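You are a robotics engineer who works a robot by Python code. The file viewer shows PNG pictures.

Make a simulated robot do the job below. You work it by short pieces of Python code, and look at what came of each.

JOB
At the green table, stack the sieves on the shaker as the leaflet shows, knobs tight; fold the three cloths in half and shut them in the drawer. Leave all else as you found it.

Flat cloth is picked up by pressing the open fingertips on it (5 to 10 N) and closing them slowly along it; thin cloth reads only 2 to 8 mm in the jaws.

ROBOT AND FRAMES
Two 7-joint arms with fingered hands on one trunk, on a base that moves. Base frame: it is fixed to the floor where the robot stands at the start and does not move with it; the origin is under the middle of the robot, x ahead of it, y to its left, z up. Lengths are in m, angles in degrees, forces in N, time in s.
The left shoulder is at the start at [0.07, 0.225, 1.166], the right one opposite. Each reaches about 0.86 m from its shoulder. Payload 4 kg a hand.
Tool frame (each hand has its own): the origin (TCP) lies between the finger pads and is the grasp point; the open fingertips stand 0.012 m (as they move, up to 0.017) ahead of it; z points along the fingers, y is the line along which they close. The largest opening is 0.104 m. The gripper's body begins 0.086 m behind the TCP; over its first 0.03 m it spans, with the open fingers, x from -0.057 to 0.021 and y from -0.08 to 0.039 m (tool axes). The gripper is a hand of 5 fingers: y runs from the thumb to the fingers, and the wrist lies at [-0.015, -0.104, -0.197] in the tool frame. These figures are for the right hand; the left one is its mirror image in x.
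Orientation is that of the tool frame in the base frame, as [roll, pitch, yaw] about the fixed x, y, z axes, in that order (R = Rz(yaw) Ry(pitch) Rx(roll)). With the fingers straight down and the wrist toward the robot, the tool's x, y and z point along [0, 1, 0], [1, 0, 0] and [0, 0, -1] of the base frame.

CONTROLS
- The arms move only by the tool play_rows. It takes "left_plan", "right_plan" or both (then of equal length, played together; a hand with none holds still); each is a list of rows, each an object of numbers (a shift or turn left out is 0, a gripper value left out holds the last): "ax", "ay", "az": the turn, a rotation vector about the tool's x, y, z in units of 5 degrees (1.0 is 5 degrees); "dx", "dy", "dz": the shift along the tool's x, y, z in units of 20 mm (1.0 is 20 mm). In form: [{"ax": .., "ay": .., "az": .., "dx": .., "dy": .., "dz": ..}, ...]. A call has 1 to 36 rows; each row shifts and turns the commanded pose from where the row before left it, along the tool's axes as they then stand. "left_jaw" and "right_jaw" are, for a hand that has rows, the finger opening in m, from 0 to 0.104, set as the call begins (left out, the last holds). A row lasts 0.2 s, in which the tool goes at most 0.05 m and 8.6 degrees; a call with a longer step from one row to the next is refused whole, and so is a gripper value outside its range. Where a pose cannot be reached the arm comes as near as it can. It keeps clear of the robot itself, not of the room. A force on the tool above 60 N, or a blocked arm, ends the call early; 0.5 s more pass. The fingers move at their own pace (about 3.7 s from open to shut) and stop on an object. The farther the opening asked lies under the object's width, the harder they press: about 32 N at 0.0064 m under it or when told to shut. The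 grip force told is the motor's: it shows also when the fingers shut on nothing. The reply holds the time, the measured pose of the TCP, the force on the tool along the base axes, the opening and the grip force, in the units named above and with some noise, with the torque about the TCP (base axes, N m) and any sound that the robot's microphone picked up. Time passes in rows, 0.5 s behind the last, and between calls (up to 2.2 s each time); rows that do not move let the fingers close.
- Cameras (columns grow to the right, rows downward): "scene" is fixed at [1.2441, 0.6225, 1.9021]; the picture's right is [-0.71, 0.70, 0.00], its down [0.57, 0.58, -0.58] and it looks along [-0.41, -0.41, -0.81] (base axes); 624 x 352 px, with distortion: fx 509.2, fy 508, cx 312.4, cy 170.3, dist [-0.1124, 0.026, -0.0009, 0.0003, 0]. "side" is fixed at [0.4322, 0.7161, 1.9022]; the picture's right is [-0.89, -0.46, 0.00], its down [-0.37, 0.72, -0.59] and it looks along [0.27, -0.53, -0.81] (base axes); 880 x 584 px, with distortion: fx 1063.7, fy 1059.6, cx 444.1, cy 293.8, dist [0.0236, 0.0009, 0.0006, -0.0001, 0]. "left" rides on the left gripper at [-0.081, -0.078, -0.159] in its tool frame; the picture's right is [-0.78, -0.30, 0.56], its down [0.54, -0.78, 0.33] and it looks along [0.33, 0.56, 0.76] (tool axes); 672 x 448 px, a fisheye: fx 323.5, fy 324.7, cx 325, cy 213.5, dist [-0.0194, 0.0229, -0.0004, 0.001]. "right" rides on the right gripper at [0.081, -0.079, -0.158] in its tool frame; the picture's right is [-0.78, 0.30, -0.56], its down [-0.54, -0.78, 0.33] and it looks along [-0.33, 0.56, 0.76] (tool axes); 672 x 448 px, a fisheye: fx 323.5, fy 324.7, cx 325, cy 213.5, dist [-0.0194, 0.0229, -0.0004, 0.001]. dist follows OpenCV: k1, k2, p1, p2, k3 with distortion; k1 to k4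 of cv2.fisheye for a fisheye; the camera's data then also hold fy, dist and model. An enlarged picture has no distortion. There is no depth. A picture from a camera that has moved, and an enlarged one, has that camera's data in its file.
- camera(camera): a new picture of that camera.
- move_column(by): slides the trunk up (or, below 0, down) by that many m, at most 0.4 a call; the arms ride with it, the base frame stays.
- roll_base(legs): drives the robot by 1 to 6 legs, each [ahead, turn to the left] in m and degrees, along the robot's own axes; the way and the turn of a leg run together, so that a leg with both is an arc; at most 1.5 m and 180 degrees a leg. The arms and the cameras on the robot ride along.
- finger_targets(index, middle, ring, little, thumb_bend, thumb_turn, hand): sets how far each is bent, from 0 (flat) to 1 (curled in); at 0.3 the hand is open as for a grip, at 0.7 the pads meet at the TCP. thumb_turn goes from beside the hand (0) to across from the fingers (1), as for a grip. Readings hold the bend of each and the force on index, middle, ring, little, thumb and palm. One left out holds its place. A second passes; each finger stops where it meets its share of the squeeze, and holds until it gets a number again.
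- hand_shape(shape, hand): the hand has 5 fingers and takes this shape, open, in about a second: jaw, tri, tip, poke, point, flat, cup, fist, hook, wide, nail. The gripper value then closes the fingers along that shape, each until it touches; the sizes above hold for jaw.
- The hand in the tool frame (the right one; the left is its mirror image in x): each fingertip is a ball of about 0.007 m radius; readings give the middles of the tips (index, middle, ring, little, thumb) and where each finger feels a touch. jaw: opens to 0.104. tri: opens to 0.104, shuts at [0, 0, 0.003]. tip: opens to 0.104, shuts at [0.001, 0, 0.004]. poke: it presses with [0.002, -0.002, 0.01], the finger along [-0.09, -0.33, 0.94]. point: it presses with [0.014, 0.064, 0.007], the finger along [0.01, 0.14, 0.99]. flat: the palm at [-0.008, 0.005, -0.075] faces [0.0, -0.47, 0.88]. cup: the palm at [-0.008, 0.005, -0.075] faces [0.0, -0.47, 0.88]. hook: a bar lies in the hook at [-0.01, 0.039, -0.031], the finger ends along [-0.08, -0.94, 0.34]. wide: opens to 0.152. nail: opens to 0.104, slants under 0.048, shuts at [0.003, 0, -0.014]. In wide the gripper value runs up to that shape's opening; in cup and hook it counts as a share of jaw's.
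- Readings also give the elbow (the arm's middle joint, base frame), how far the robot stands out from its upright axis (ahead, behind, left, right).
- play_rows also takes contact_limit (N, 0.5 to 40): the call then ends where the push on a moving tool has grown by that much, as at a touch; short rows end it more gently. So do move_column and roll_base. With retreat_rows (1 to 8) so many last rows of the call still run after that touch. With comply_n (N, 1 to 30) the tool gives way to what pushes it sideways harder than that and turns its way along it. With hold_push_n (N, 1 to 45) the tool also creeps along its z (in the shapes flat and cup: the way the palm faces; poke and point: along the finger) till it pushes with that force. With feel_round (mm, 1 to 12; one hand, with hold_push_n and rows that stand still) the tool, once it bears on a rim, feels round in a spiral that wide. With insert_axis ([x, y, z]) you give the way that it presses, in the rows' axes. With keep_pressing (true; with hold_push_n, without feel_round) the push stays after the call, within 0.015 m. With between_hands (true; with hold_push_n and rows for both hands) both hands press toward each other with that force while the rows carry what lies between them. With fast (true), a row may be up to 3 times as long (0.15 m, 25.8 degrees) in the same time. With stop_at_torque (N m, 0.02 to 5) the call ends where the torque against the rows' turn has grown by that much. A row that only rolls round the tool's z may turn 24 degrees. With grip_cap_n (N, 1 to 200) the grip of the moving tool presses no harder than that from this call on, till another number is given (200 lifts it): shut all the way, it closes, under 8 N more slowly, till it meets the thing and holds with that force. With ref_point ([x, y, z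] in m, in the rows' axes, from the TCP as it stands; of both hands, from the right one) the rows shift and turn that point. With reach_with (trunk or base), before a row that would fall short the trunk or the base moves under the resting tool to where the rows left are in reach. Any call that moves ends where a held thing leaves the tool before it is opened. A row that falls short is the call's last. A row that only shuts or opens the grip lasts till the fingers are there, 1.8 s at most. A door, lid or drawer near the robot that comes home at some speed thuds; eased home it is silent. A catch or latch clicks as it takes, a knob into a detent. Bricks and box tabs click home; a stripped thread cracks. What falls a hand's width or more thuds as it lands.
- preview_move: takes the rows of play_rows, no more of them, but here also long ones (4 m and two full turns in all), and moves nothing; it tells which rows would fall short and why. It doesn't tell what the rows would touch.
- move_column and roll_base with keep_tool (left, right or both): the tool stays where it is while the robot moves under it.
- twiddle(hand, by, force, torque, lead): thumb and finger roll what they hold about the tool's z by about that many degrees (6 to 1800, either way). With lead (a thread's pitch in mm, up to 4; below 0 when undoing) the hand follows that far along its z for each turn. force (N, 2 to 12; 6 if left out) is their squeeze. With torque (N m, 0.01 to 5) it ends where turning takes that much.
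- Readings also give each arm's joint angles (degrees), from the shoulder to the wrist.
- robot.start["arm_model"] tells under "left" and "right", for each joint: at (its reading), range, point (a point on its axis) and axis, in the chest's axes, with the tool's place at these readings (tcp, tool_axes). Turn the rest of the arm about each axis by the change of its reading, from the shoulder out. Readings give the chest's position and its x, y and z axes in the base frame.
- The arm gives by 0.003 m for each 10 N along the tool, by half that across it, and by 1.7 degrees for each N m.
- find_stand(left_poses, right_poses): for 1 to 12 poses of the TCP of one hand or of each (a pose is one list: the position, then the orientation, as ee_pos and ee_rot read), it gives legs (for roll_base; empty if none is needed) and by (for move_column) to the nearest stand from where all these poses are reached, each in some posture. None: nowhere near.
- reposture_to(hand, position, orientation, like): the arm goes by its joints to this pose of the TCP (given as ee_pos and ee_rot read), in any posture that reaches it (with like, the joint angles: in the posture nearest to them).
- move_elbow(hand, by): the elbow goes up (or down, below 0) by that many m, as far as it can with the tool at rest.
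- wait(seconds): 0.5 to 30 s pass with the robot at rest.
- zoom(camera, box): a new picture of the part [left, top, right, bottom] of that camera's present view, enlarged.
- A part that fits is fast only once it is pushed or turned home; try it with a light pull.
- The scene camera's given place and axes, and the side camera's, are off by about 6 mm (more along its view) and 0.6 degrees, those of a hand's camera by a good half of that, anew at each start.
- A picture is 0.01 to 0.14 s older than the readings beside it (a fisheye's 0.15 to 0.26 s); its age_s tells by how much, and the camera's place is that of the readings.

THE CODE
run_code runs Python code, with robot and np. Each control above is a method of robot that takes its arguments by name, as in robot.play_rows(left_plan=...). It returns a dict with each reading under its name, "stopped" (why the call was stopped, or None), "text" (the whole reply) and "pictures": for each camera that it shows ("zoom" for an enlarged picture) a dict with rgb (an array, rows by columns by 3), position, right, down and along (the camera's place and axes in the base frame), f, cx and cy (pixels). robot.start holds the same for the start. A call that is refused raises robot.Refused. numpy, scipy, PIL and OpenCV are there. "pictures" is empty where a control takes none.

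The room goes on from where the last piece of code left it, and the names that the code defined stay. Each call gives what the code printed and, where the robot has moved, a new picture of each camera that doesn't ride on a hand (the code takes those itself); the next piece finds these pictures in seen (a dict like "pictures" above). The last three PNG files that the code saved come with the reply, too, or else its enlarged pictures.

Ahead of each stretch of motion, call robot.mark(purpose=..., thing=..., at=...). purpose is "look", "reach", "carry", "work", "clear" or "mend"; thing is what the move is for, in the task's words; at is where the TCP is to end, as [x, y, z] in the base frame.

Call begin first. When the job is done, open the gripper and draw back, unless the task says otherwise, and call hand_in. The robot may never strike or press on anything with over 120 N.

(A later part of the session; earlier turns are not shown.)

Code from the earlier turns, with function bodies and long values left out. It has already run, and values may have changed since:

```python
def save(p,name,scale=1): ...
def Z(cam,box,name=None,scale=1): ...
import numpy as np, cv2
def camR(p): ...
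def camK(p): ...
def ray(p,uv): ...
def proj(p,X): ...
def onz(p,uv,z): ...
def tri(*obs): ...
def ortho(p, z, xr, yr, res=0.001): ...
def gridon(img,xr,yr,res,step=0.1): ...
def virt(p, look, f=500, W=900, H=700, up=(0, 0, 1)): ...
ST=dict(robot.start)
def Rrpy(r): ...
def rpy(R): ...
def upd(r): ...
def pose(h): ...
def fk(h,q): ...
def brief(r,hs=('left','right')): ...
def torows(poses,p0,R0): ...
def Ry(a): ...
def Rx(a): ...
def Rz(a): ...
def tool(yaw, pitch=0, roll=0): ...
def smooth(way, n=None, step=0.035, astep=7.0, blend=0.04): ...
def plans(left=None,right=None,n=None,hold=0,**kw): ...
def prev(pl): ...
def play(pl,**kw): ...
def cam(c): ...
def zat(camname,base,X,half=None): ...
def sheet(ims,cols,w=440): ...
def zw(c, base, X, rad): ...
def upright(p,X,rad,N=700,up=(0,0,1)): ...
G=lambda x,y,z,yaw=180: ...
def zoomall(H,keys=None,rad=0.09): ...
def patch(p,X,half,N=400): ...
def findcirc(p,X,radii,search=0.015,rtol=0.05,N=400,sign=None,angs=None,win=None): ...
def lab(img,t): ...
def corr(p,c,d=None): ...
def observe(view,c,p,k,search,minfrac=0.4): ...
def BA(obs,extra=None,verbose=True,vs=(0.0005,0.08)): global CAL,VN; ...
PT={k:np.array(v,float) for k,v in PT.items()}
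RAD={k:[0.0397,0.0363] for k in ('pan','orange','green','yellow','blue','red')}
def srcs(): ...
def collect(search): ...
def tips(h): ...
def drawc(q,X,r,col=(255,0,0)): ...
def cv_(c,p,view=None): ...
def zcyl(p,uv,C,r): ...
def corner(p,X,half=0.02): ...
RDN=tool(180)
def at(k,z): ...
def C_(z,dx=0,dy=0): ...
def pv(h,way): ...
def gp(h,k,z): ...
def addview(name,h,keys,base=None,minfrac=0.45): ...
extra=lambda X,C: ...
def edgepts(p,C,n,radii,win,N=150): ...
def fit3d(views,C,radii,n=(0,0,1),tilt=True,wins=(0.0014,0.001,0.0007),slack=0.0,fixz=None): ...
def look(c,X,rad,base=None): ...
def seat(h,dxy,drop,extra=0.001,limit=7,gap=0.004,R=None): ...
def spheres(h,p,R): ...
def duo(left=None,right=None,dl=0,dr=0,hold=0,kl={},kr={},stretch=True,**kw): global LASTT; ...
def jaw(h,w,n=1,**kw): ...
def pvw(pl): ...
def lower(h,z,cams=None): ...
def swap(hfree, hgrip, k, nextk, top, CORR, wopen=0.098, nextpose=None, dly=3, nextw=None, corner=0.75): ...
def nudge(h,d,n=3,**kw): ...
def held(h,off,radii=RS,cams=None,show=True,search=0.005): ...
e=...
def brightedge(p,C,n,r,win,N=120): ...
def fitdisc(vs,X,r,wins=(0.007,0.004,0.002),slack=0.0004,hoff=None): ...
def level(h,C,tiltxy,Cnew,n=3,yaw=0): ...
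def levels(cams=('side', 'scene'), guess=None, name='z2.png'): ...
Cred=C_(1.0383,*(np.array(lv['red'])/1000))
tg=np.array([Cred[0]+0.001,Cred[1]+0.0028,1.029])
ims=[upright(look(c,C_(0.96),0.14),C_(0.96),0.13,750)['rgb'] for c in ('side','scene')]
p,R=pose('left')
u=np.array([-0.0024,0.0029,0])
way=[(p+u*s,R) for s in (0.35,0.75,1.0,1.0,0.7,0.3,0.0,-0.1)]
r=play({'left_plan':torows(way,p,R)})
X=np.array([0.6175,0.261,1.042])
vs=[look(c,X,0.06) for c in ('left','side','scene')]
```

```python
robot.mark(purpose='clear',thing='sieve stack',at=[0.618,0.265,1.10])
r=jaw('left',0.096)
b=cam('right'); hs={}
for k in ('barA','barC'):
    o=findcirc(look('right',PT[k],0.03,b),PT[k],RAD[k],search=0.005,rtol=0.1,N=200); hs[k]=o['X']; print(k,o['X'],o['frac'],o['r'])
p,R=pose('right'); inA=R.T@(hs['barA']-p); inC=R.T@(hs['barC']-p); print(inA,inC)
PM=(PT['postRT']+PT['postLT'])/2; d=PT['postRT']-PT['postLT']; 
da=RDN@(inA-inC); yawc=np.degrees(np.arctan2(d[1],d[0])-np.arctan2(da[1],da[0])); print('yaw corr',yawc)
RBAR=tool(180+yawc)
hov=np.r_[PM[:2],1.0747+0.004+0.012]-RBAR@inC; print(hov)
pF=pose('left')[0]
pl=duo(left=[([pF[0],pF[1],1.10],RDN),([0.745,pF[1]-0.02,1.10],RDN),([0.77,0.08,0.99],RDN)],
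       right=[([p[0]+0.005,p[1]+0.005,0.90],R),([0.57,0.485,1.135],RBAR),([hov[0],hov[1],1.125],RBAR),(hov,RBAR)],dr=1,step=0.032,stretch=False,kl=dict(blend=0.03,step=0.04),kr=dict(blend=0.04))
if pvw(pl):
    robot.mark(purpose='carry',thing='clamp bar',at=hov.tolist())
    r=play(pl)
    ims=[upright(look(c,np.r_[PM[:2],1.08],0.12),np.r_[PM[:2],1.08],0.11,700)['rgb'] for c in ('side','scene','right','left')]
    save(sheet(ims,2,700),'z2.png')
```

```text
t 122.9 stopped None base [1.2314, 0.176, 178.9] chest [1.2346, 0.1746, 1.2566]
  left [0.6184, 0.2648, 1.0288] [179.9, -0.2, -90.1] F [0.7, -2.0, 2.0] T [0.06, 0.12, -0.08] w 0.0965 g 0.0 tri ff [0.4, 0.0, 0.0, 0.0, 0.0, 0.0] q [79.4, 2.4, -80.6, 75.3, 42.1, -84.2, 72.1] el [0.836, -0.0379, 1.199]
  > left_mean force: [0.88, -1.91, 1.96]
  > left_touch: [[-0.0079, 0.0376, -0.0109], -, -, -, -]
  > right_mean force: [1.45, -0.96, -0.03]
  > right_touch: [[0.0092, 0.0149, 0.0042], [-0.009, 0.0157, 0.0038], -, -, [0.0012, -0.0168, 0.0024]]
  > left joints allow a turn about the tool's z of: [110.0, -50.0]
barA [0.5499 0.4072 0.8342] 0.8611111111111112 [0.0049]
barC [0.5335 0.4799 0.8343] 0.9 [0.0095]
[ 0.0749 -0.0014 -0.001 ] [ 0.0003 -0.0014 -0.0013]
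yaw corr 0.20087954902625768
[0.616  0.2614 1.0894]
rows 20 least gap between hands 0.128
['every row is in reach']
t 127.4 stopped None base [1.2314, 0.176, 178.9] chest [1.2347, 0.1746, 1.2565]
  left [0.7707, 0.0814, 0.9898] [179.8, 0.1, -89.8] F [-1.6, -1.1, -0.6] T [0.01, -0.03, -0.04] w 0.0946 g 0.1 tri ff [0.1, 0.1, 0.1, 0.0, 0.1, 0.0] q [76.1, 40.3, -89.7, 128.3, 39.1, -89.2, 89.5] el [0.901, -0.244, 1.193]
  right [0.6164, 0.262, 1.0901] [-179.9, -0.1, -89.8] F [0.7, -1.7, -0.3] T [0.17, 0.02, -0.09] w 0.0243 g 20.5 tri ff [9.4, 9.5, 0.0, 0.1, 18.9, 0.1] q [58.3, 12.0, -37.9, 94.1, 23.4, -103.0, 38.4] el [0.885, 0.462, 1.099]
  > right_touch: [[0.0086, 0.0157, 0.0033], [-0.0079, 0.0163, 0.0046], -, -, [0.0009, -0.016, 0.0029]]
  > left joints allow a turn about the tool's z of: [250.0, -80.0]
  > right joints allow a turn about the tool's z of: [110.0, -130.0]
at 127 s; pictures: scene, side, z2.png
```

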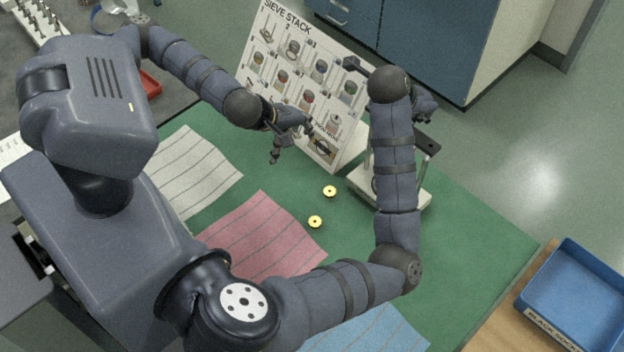

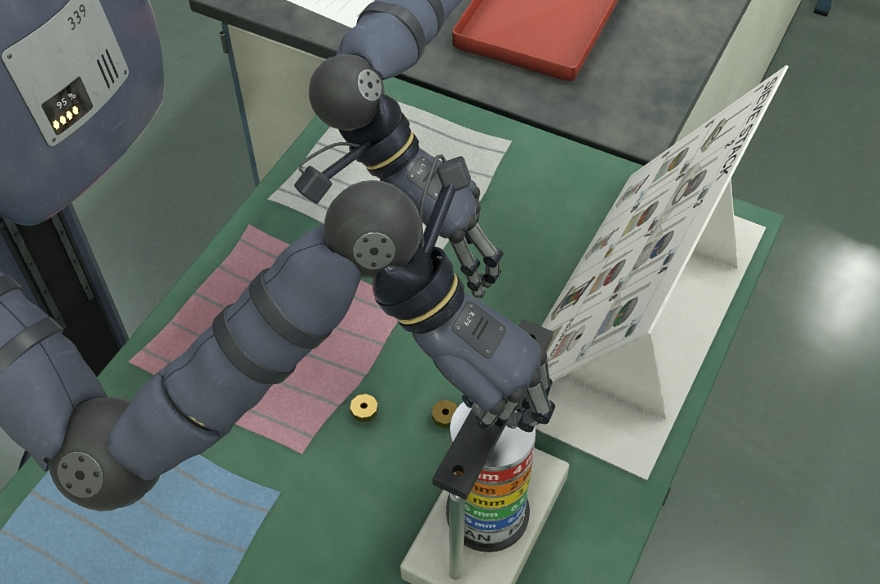

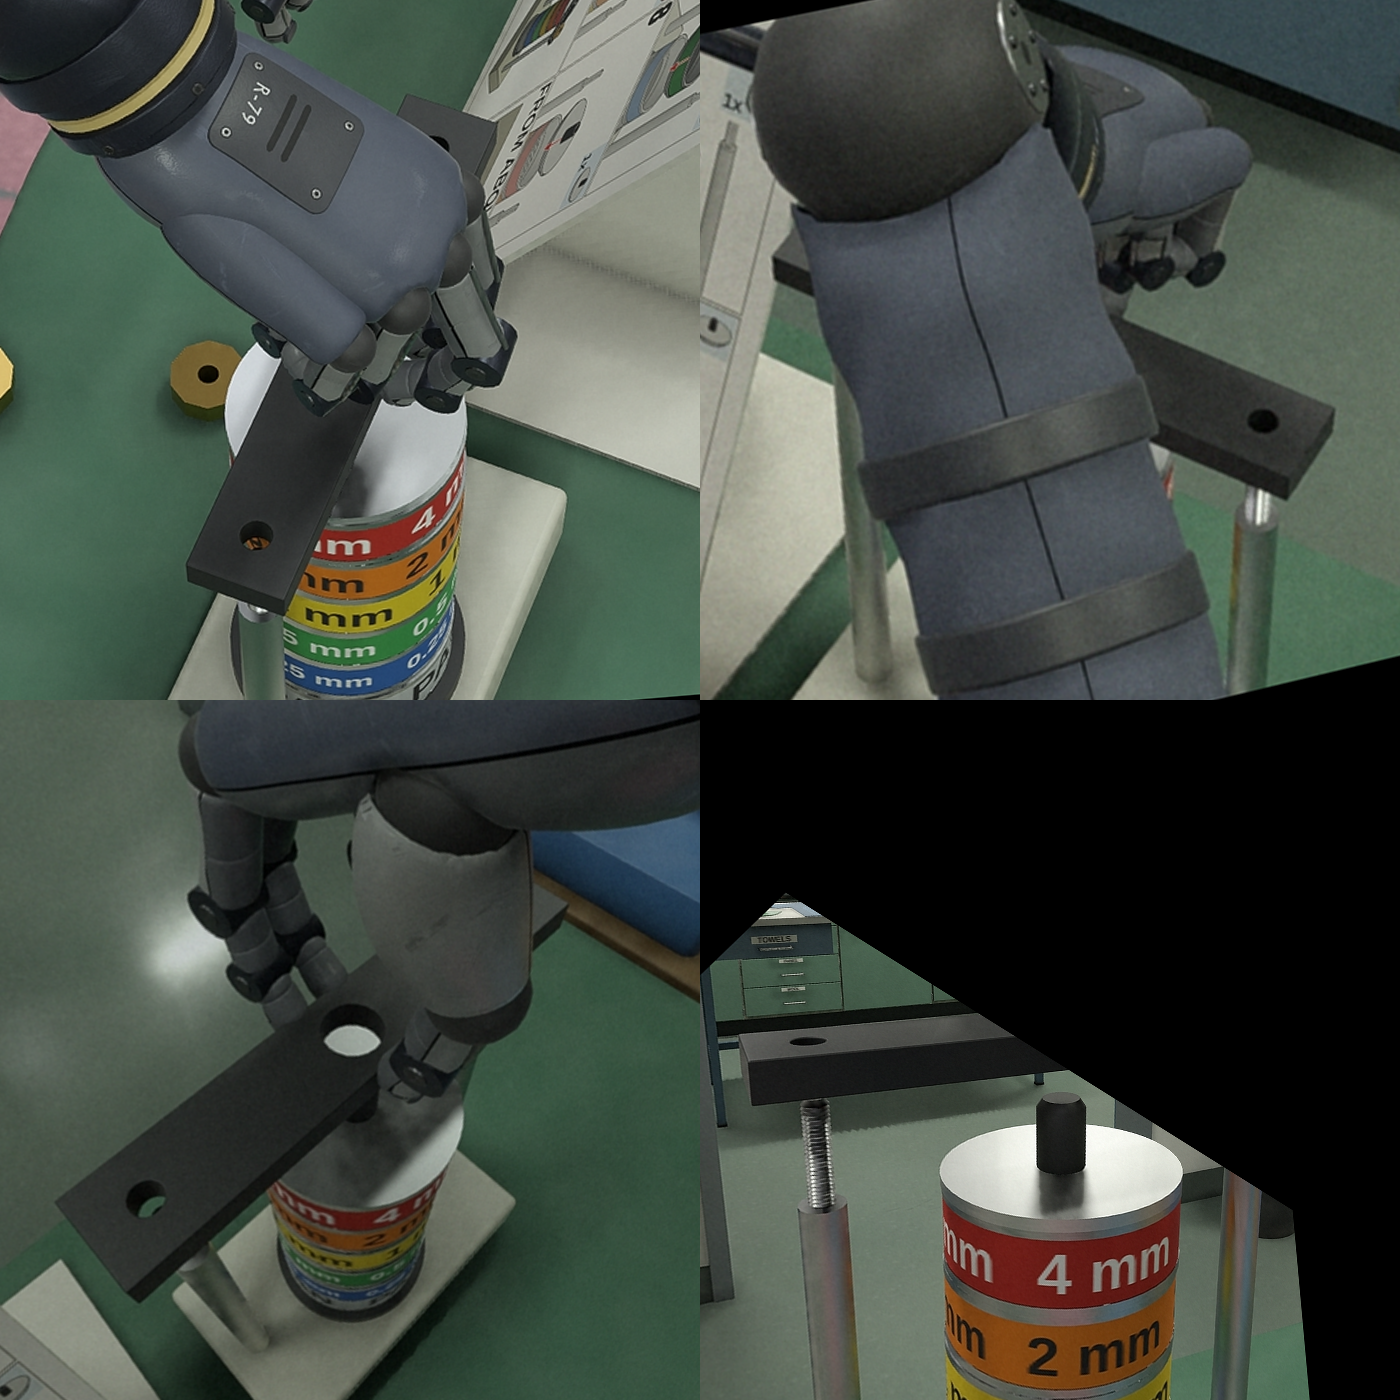

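```python
p,R=pose('right'); gA=p+R@inA; gC=p+R@inC; gB=2*gC-gA; print(gA,gC,gB)
bl=cam('left'); br=cam('right'); vis=[]; OB={}
for k,g,rad,cs in (('A',gA,0.0049,('right','side','left')),('C',gC,0.0095,('right',)),('B',gB,0.0049,('side','scene'))):
    for c in cs:
        q=look(c,g,0.03,{'left':bl,'right':br}.get(c))
        o=findcirc(q,g,[rad],search=0.004 if c!='left' else 0.008,rtol=0.04,N=250)
        if o is None: continue
        OB[k,c]=(q,proj(q,o['X'])); print(k,c,o['X'],o['r'],round(o['frac'],2)); vis.append(lab(o['vis'],k+c))
save(sheet(vis,6,250),'z1.png')
B3,e=tri(OB['B','side'],OB['B','scene']); print('B',B3,e,'vs post',(B3-PT['postLT'])*1000)
A3,e=tri(OB['A','side'],OB['A','right']); print('A',A3,e,'vs post',(A3-PT['postRT'])*1000)
U=upright(look('left',[0.6177,0.21,1.065],0.07,bl),[0.6177,0.215,1.065],0.055,1100)
for X in (PT['postRT'],PT['postRT']-[0,0,0.0325],A3,np.r_[PM[:2],1.0642]): cv2.drawMarker(U['rgb'],tuple(int(round(x)) for x in proj(U,X)),(255,0,0),0,20,1)
save(U,'z2.png')
```

```text
[0.618  0.1872 1.0912] [0.6178 0.2617 1.0914] [0.6175 0.3362 1.0915]
A right [0.6177 0.1874 1.0912] [0.005] 0.59
A side [0.6181 0.1867 1.0912] [0.0047] 0.38
Traceback (most recent call last):
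  File "code60", line 6, in <module>
    o=findcirc(q,g,[rad],search=0.004 if c!='left' else 0.008,rtol=0.04,N=250)
TypeError: 'NoneType' object is not subscriptable
at 127 s; pictures: 408_zoom.png, 409_zoom.png
```

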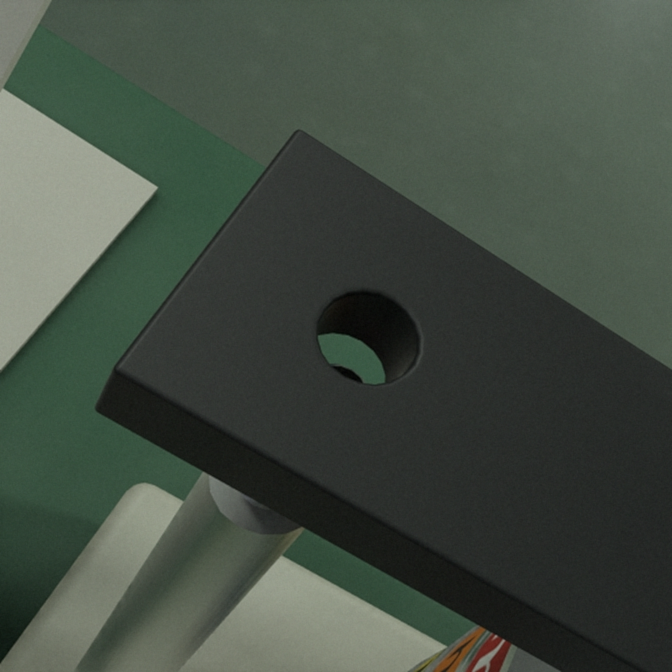

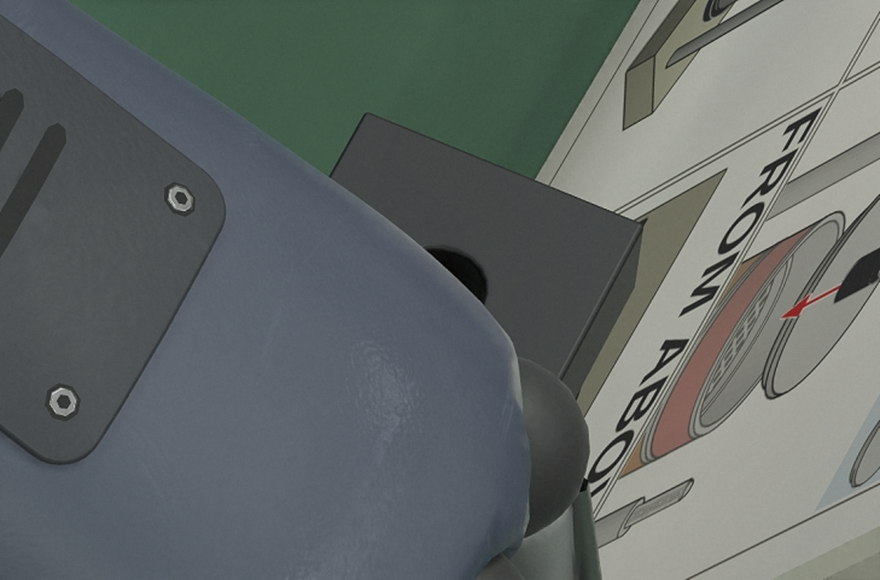

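```python
for k,g,rad,cs in (('C',gC,0.0095,('right',)),('B',gB,0.0049,('side','scene'))):
    for c in cs:
        q=look(c,g,0.03,{'left':bl,'right':br}.get(c))
        o=findcirc(q,g,[rad],search=0.004,rtol=0.04,N=250)
        OB[k,c]=(q,proj(q,o['X'])); print(k,c,o['X'],o['r'],round(o['frac'],2)); vis.append(lab(o['vis'],k+c))
save(sheet(vis,5,280),'z1.png')
B3,e=tri(OB['B','side'],OB['B','scene']); print('B',B3,e,'vs post',(B3-PT['postLT'])*1000)
A3,e=tri(OB['A','side'],OB['A','right']); print('A',A3,e,'vs post',(A3-PT['postRT'])*1000)
U=upright(look('left',[0.6177,0.23,1.05],0.09,bl),[0.6177,0.215,1.065],0.055,1100)
for X in (PT['postRT'],PT['postRT']-[0,0,0.0325],A3,np.r_[PM[:2],1.0642]): cv2.drawMarker(U['rgb'],tuple(int(round(x)) for x in proj(U,X)),(255,0,0),0,20,1)
save(U,'z2.png')
```

```text
C right [0.6177 0.2618 1.0914] [0.0095] 0.7
B side [0.6165 0.3377 1.0915] [0.005] 0.68
B scene [0.6195 0.3369 1.0915] [0.0048] 0.69
B [0.6172 0.336  1.0884] [0.0002103048590765159, 0.00021030485907650516] vs post [ 0.0602 -0.0403 13.6183]
A [0.618  0.1873 1.0919] [8.561036368034917e-05, 8.56103636805262e-05] vs post [ 0.2967  1.2555 17.3194]
at 127 s; pictures: z1.png, z2.png
```

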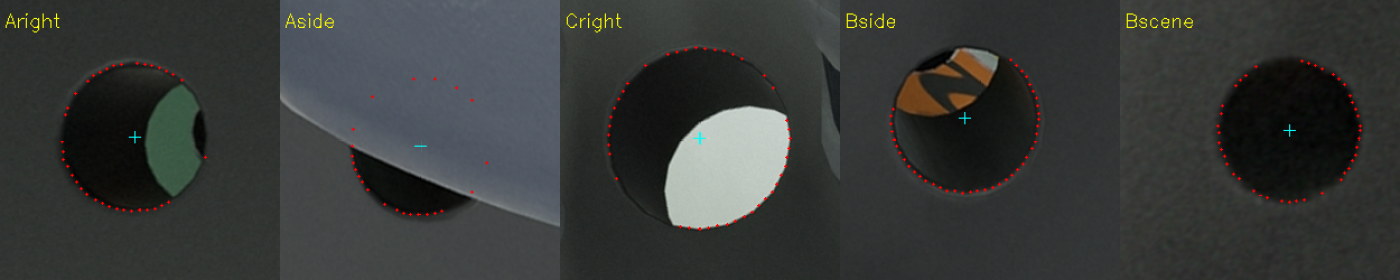

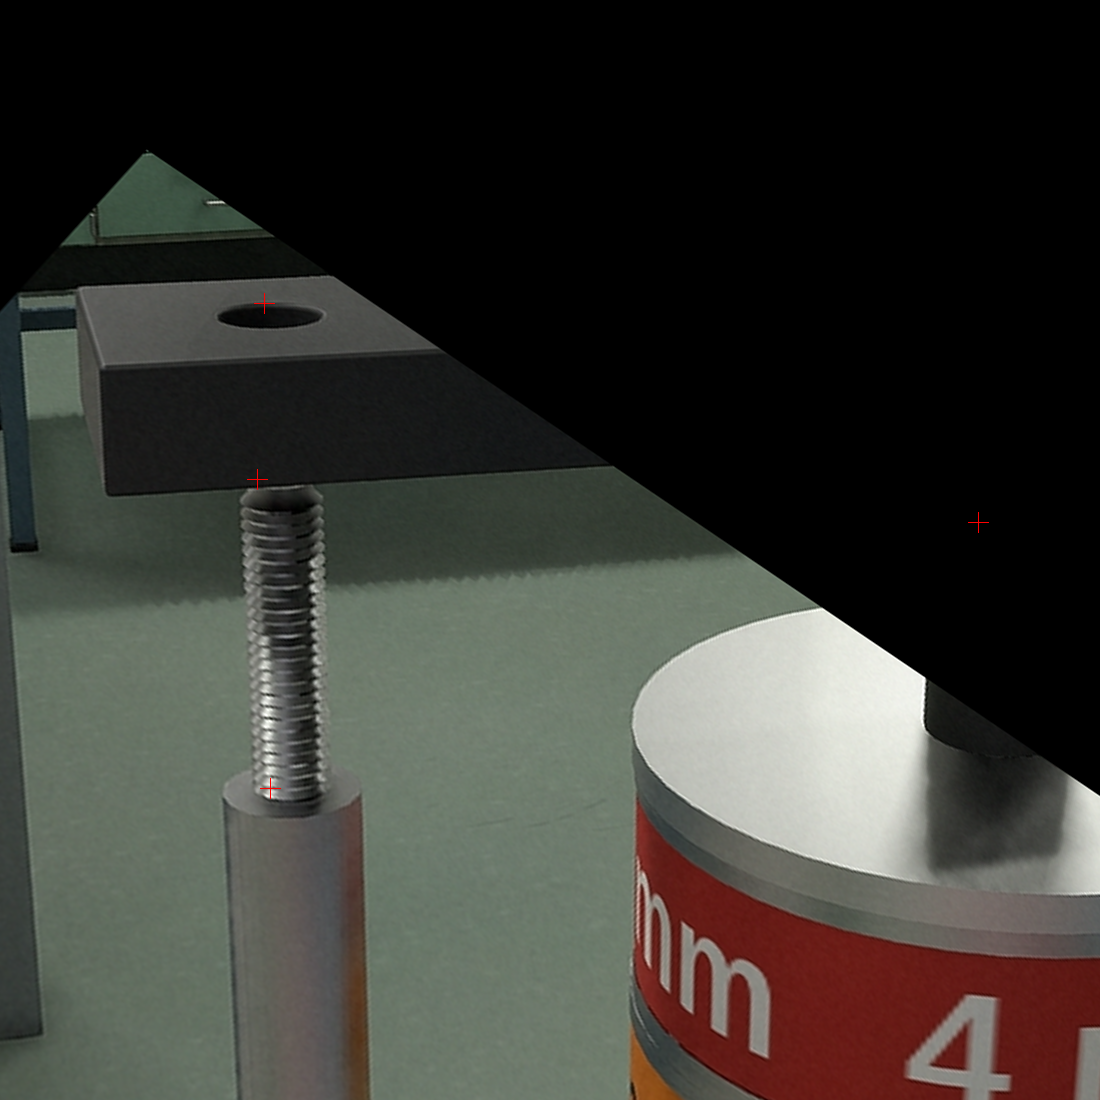

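```python
THING='clamp bar'
p,R=pose('right'); zs=[0.002,0.004,0.0065,0.010,0.013,0.016,0.019,0.023,0.027,0.030,0.033,0.035,0.0362]
way=[(p+[-0.0001,-0.0001,-z],R) for z in zs]
robot.mark(purpose='carry',thing=THING,at=way[-1][0].tolist())
r=play({'right_plan':torows(way,p,R)},contact_limit=7); print('down',p[2]-r['right_ee_pos'][2])
X=np.r_[PM[:2],1.05]
ims=[upright(look(c,X,0.12),X,0.11,700)['rgb'] for c in ('side','scene','right','left')]
save(sheet(ims,2,700),'z2.png')
```

```text
t 130.4 stopped None base [1.2314, 0.176, 178.9] chest [1.235, 0.1743, 1.2562]
  right [0.6165, 0.2618, 1.0545] [-180.0, -0.1, -89.7] F [0.2, -1.5, 1.5] T [0.23, -0.18, 0.06] w 0.024 g 19.4 tri ff [9.7, 9.4, 0.0, 0.1, 18.9, 0.1] q [54.7, 13.4, -39.7, 94.4, 22.3, -98.9, 39.5] el [0.897, 0.469, 1.082]
  > right_touch: [[0.0069, 0.0165, 0.0042], [-0.009, 0.0161, 0.0035], -, -, [0.0001, -0.0161, 0.0024]]
  > right joints allow a turn about the tool's z of: [120.0, -130.0]
down 0.035600000000000076
at 130 s; pictures: scene, side, z2.png
```

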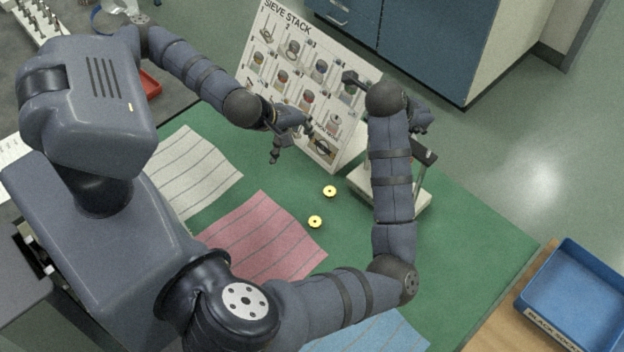

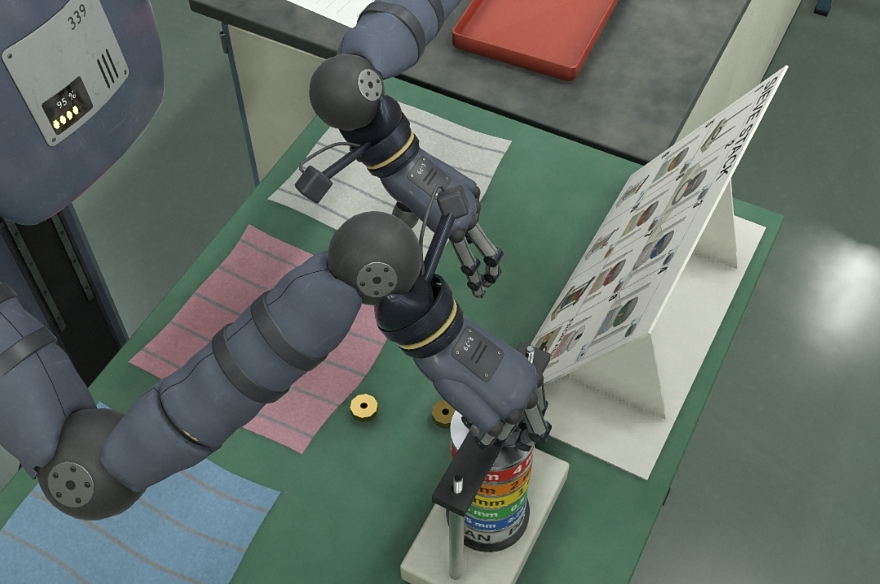

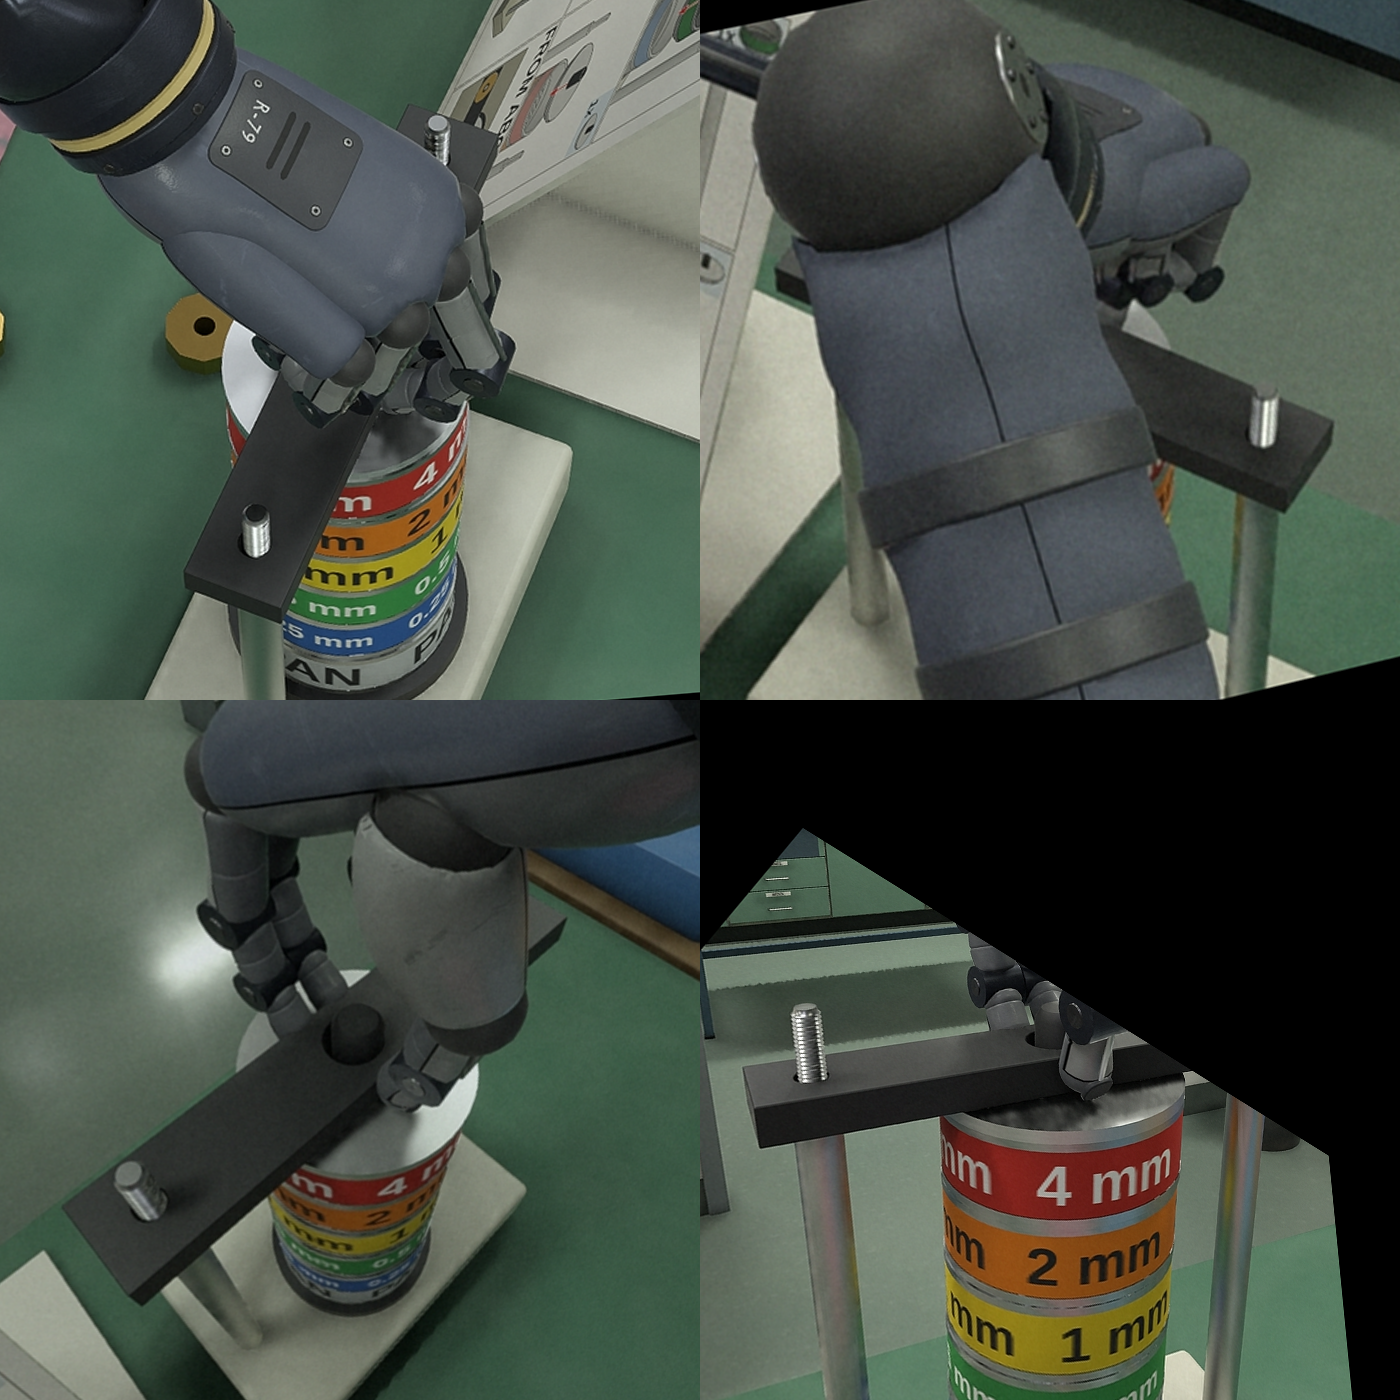

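```python
def decagon(p,X,show=None):
    img,ok,res,s=patch(p,X,0.022,400); g=cv2.GaussianBlur(img.astype(np.float32),(0,0),1.2)
    gx=np.gradient(g,axis=1); gy=np.gradient(g,axis=0); best=None; yy,xx=np.mgrid[:400,:400]; rr=np.hypot(xx-199.5,yy-199.5)*res
    m=(rr>0.0135)&(rr<0.0172)
    a=(gx*gx).sum(-1); b=(gx*gy).sum(-1); c=(gy*gy).sum(-1); th=0.5*np.arctan2(2*b,a-c); w=np.sqrt(a+c)*m
    ph=-np.degrees(np.angle((w*np.exp(10j*th)).sum())/10)
    return ph%36,img
for k in ('knobA','knobB'):
    for v_ in ('side','L7','R7','L6'):
        p=[cv_(c,p,v) for v,c,kk,p in srcs() if v==v_ and kk==k][0]; ph,img=decagon(p,PT[k]); print(k,v_,round(ph,1))
robot.mark(purpose='clear',thing='clamp bar',at=ST['right_ee_pos'])
r=jaw('right',0.055)
r=upd(robot.hand_shape(shape='tip',hand='left')); print(r['left_fingertips'],r['left_width'])
```

```text
knobA side 22.6
knobA L7 22.4
knobA R7 22.5
knobA L6 22.4
knobB side 20.2
knobB L7 20.3
knobB R7 20.3
knobB L6 20.1
t 132.1 stopped None base [1.2314, 0.176, 178.9] chest [1.2348, 0.1743, 1.2562]
  right [0.6165, 0.262, 1.0539] [-179.9, -0.1, -89.7] F [0.3, -1.5, 1.1] T [0.21, -0.17, 0.07] w 0.0548 g 0.1 tri ff [0.1, 0.0, 0.1, 0.1, 0.0, 0.0] q [54.6, 13.5, -39.7, 94.4, 22.4, -98.9, 39.5] el [0.897, 0.469, 1.081]
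  > left_mean force: [-1.53, -1.3, -0.27]
  > right_mean force: [0.3, -1.52, 1.53]
  > right joints allow a turn about the tool's z of: [120.0, -130.0]
[[0.0001, 0.0583, 0.0023], [0.0089, -0.0037, -0.0446], [0.0248, -0.0079, -0.0557], [0.0377, -0.0079, -0.062], [0.0006, -0.059, 0.0018]] 0.1036
at 133 s; pictures: scene, side
```

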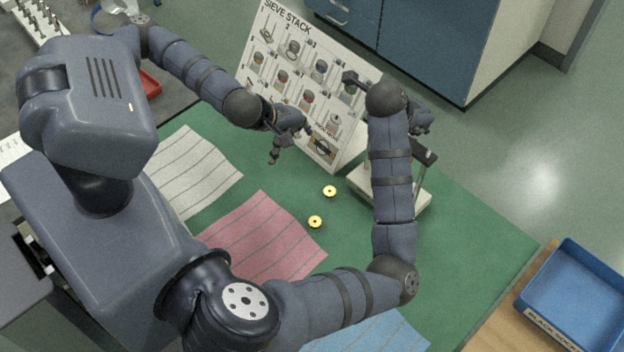

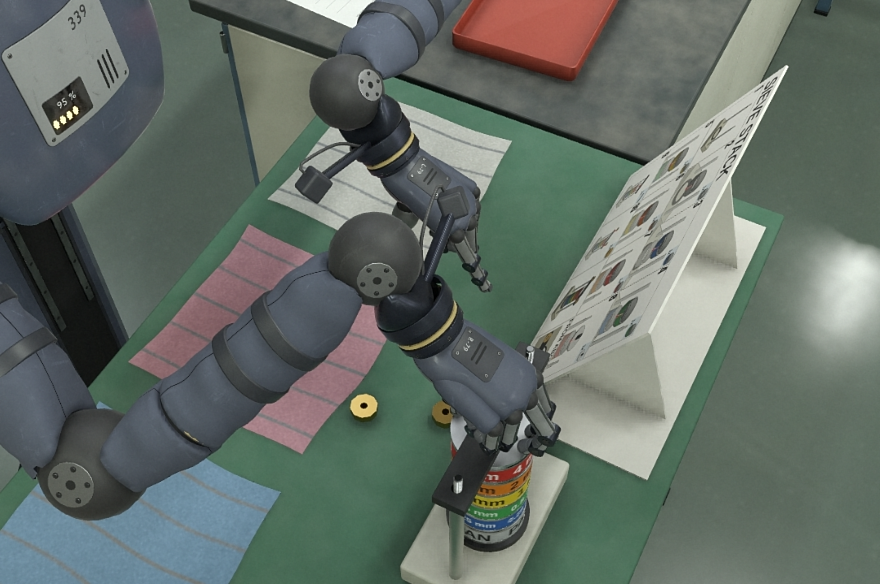

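```python
RKA=tool(166.5); RKB=tool(200.2)
pF=pose('right')[0]
pl=duo(right=[([pF[0],pF[1],1.105],RDN),([0.73,0.30,1.11],tool(188)),([0.79,0.43,1.06],RKB)],
       left=[(at('knobA',0.90)+[0.003,0.001,0],RKA),(at('knobA',0.853)+[0.0005,0.001,0],RKA)],dl=2,step=0.036,kl=dict(blend=0.025,step=0.025),kr=dict(blend=0.03))
if pvw(pl):
    robot.mark(purpose='reach',thing='first knob',at=at('knobA',0.853).tolist())
    r=play(pl,left_jaw=0.05)
    b=cam('left'); q=look('left',PT['knobA'],0.06,b)
    o=findcirc(q,PT['knobA'],[0.0042],search=0.005,rtol=0.08,N=250); print(o['X'],o['frac'],o['r'],'TCP',pose('left')[0]); print(r['left_fingertips'])
    U=upright(q,PT['knobA']+[0,0,0.008],0.045,800)
    for t in tips('left'): drawc(U,t,0.007)
    save(U,'z1.png')
    X=np.r_[PM[:2],1.05]
    save(np.hstack([upright(look(c,X,0.12),X,0.11,700)['rgb'] for c in ('side','right')]),'z2.png')
```

```text
rows 10 least gap between hands 0.09
['every row is in reach']
t 135.5 stopped None base [1.2314, 0.176, 178.9] chest [1.2346, 0.1743, 1.2562]
  left [0.7217, 0.1612, 0.8526] [180.0, 0.2, -103.5] F [0.2, 0.2, 0.2] T [-0.25, 0.06, 0.07] w 0.0495 g 0.1 tip ff [0.0, 0.1, 0.1, 0.0, 0.0, 0.0] q [65.5, 26.1, -97.9, 102.0, 26.5, -66.4, 80.1] el [0.883, -0.173, 1.127]
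  right [0.7899, 0.4298, 1.0604] [179.8, 0.2, -69.8] F [-0.3, -3.1, -1.0] T [0.42, -0.11, -0.15] w 0.0548 g 0.1 tri ff [0.1, 0.0, 0.1, 0.0, 0.0, 0.0] q [32.7, 63.2, -23.1, 132.4, 61.7, -81.7, 29.4] el [1.074, 0.693, 1.135]
  > left joints allow a turn about the tool's z of: [50.0, -130.0]
  > right joints allow a turn about the tool's z of: [120.0, -210.0]
[0.7217 0.1604 0.8371] 1.0 [0.0042] TCP [0.7217 0.1612 0.8526]
[[-0.0001, 0.0319, 0.0035], [0.0088, -0.0043, -0.0468], [0.0254, -0.0062, -0.0558], [0.0358, -0.0077, -0.0626], [0.0001, -0.0329, 0.0033]]
at 136 s; pictures: scene, side, z1.png, z2.png
```

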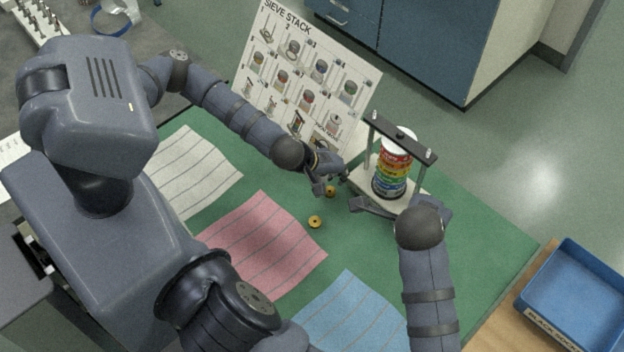

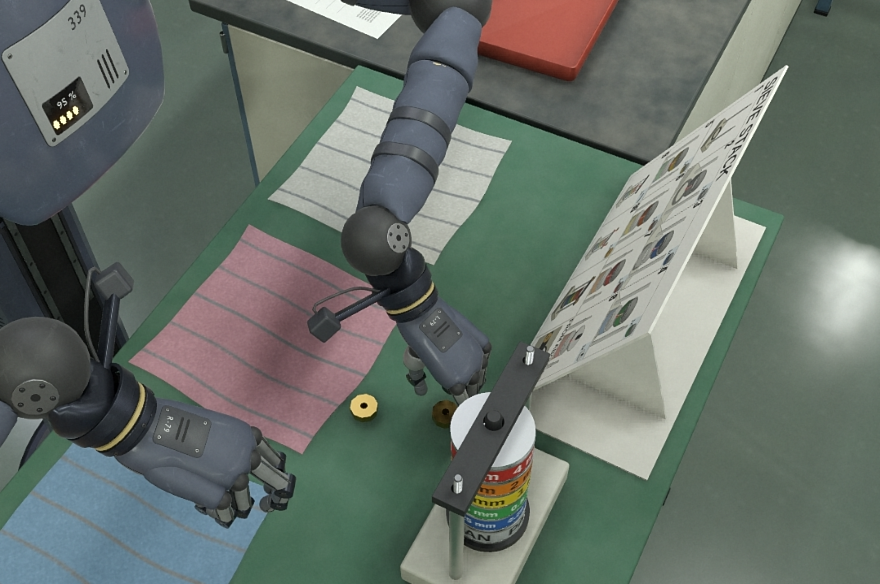

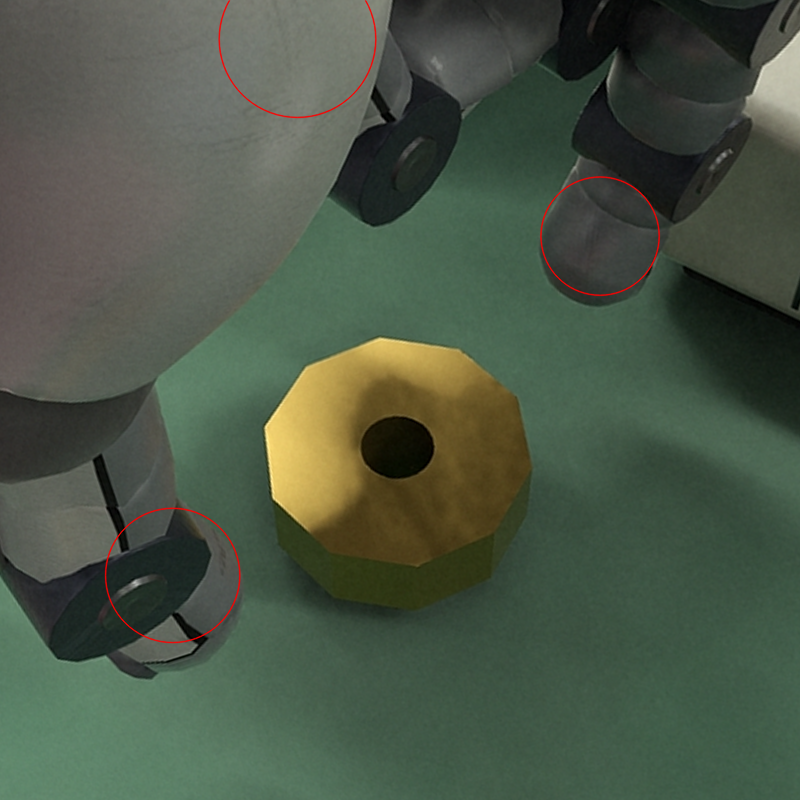

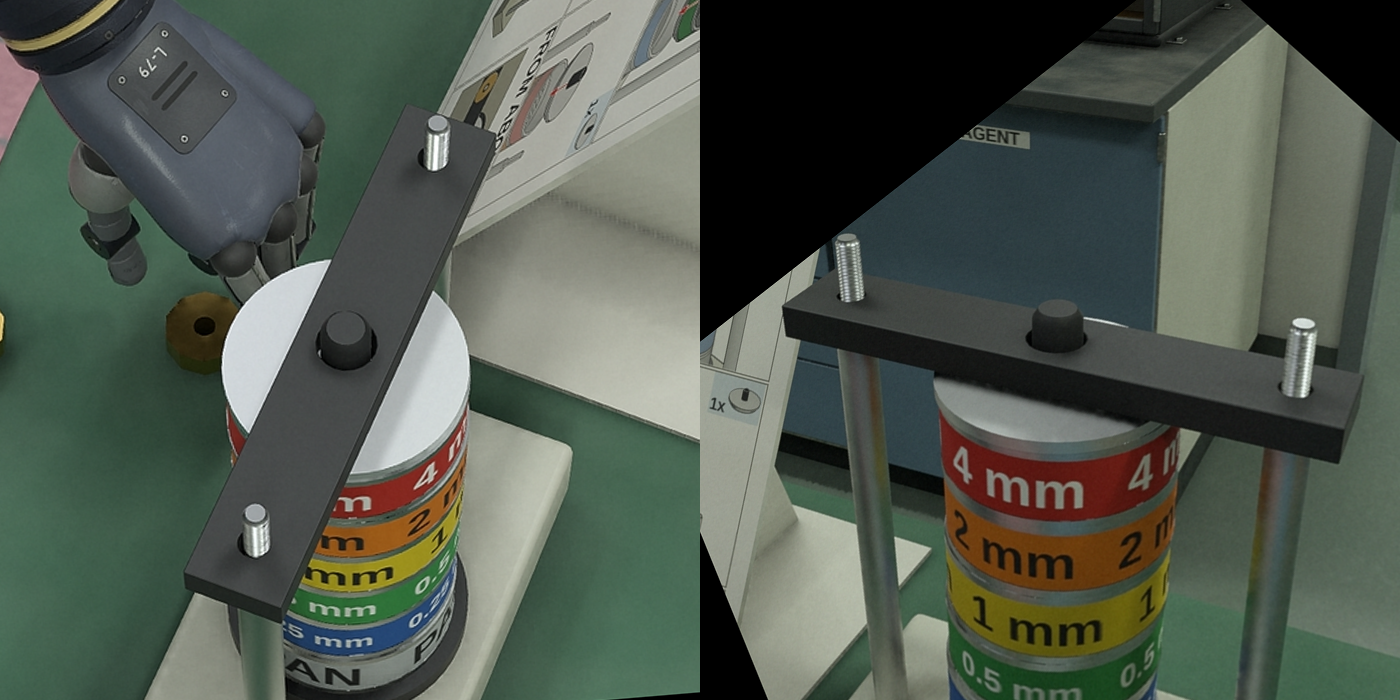

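```python
tg=np.array([0.7214,0.1601,0.8342])
robot.mark(purpose='reach',thing='first knob',at=tg.tolist())
r=play(plans(left=[(tg,RKA)],step=0.006),left_jaw=0.044,contact_limit=6)
r=jaw('left',0.02,n=2,grip_cap_n=9); print(r['left_fingertips'])
def knobin(h,X,cams=None,rad=0.0042):
    ob=[]; vis=[]; p,R=pose(h)
    for c in cams or (h,'side','scene'):
        q=look(c,X,0.04)
        if q is None: continue
        o=findcirc(q,X,[rad],search=0.005,rtol=0.06,N=250)
        U=upright(q,X-[0,0,0.005],0.035,500); vis.append(U['rgb'])
        if o is None or o['frac']<0.45: print(c,'none'); continue
        print(c,o['X'],round(o['frac'],2),o['r'],'in tool',(R.T@(o['X']-p)*1000).round(1)); ob.append((c,q,o['X']))
        cv2.drawMarker(vis[-1],tuple(int(round(x)) for x in proj(U,o['X'])),(255,0,0),0,10,1)
    save(sheet(vis,len(vis),500),'z1.png')
    return ob
ob=knobin('left',PT['knobA'])
```

```text
t 136.9 stopped None base [1.2314, 0.176, 178.9] chest [1.2349, 0.1745, 1.2562]
  left [0.721, 0.1603, 0.8341] [180.0, 0.2, -103.4] F [-1.3, 0.6, -0.7] T [-0.21, 0.0, 0.12] w 0.043 g 0.0 tip ff [0.0, 0.0, 0.0, 0.1, 0.0, 0.0] q [63.5, 25.7, -98.3, 99.7, 24.5, -64.6, 80.3] el [0.887, -0.17, 1.117]
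  > left joints allow a turn about the tool's z of: [50.0, -130.0]
t 138.6 stopped None base [1.2314, 0.176, 178.9] chest [1.2349, 0.1745, 1.2562]
  left [0.7211, 0.1605, 0.8343] [179.9, 0.2, -103.4] F [-1.2, 0.6, -0.5] T [-0.2, 0.01, 0.12] w 0.0268 g 7.3 tip ff [5.8, 0.0, 0.1, 0.0, 6.2, 0.0] q [63.5, 25.6, -98.3, 99.7, 24.5, -64.6, 80.3] el [0.887, -0.17, 1.117]
  > left_mean force: [-1.35, 0.64, -0.71]
  > left_touch: [[0.0006, 0.015, 0.0037], -, -, -, [0.0023, -0.0163, 0.0027]]
  > right_mean force: [0.13, -2.96, -0.97]
  > left joints allow a turn about the tool's z of: [50.0, -130.0]
[[0.0, 0.0187, 0.0033], [0.008, -0.0039, -0.0551], [0.025, -0.0069, -0.0618], [0.0354, -0.0069, -0.0681], [-0.0001, -0.0216, 0.003]]
left [0.7234 0.1596 0.8371] 1.0 [0.0043] in tool [ 0.4 -2.4 -2.8]
side [0.7228 0.1583 0.8371] 1.0 [0.0043] in tool [ 1.8 -2.1 -2.8]
scene [0.7228 0.1583 0.8371] 0.95 [0.0042] in tool [ 1.8 -2.1 -2.8]
at 139 s; pictures: scene, side, z1.png
```

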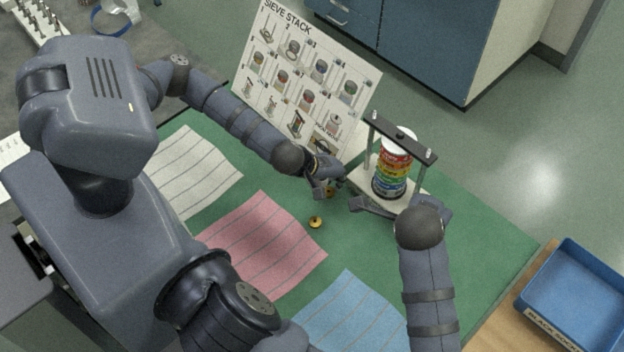

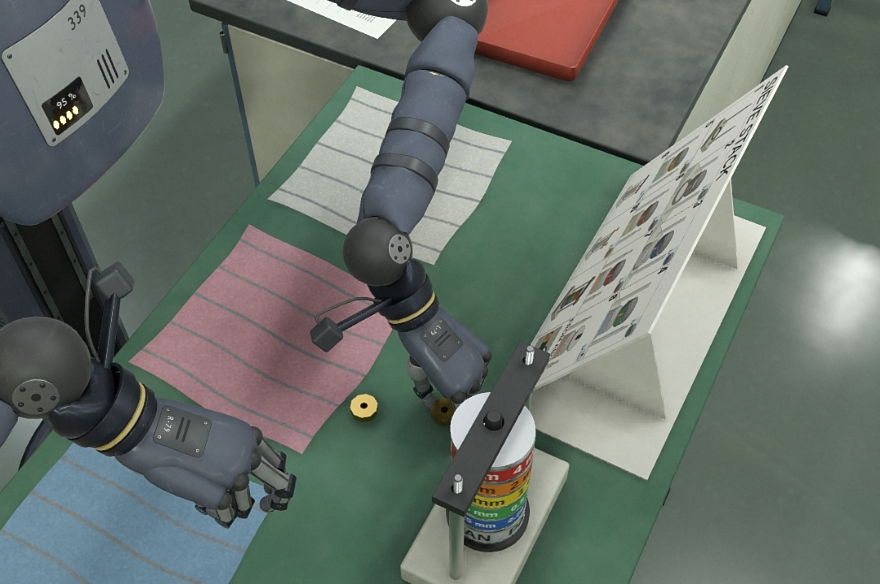

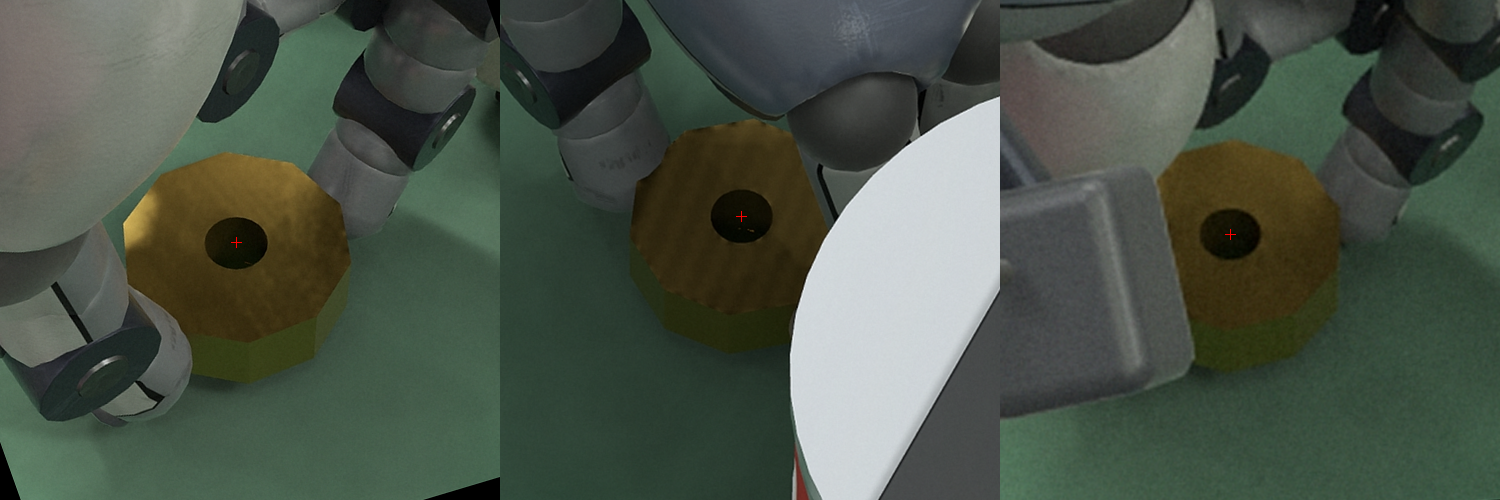

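```python
kinL=np.array([0.0016,-0.002,-0.0028])
robot.mark(purpose='reach',thing='second knob',at=at('knobB',0.853).tolist())
r=upd(robot.hand_shape(shape='tip',hand='right'))
hov=PT['postRT']+[0,0,0.004+0.015]-RKA@kinL
pG=pose('left')[0]
pl=duo(left=[([pG[0],pG[1],0.90],RKA),([0.70,0.17,1.125],RKA),([hov[0],hov[1],1.12],RKA),(hov,RKA)],
       right=[(at('knobB',0.92)+[0,0.01,0],RKB),(at('knobB',0.853),RKB)],dr=6,step=0.036,stretch=False,kl=dict(blend=0.04),kr=dict(blend=0.025,step=0.04))
if pvw(pl):
    robot.mark(purpose='carry',thing='first knob',at=hov.tolist())
    r=play(pl,right_jaw=0.05); print(r['left_fingertips'])
    p,R=pose('left'); ob=knobin('left',p+R@kinL)
    K,e=tri(*[(q,proj(q,X)) for c,q,X in ob if c!='left']); print('knob top',K,e,'vs post',(K-PT['postRT'])*1000)
```

```text
rows 16 least gap between hands 0.102
['every row is in reach']
t 143.3 stopped None base [1.2314, 0.176, 178.9] chest [1.2347, 0.1743, 1.2577]
  left [0.6159, 0.1892, 1.0911] [180.0, -0.3, -103.5] F [0.5, -1.5, -1.3] T [0.08, 0.13, -0.06] w 0.0282 g 8.8 tip ff [7.1, 0.0, 0.1, 0.0, 7.2, 0.1] q [88.7, 18.5, -82.8, 87.3, 57.4, -76.3, 57.9] el [0.841, -0.13, 1.253]
  right [0.809, 0.1958, 0.8518] [-179.8, -0.1, -69.9] F [-0.5, -0.2, -0.2] T [0.03, -0.09, 0.12] w 0.0496 g 0.1 tip ff [0.0, 0.1, 0.1, 0.1, 0.0, 0.1] q [26.7, 24.7, -62.2, 116.2, 9.2, -79.3, 47.4] el [1.024, 0.524, 0.987]
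  > left_touch: [[0.001, 0.0152, 0.0036], -, -, -, [0.0007, -0.0157, 0.0033]]
  > left joints allow a turn about the tool's z of: [110.0, -100.0]
  > right joints allow a turn about the tool's z of: [60.0, -230.0]
[[0.0, 0.0187, 0.0033], [0.009, -0.0016, -0.0588], [0.0252, -0.0038, -0.0661], [0.0374, -0.0045, -0.0707], [0.0004, -0.0225, 0.0022]]
left [0.618  0.1881 1.0939] 0.98 [0.0043] in tool [ 0.6 -2.3 -2.8]
side [0.6166 0.1869 1.0939] 0.93 [0.0043] in tool [ 2.  -1.2 -2.8]
scene [0.6176 0.1861 1.0939] 1.0 [0.0042] in tool [ 2.6 -2.4 -2.8]
knob top [0.6169 0.1859 1.0928] [0.000303265772941553, 0.000303265772941474] vs post [-0.81   -0.1745 18.1654]
at 143 s; pictures: scene, side, z1.png
```

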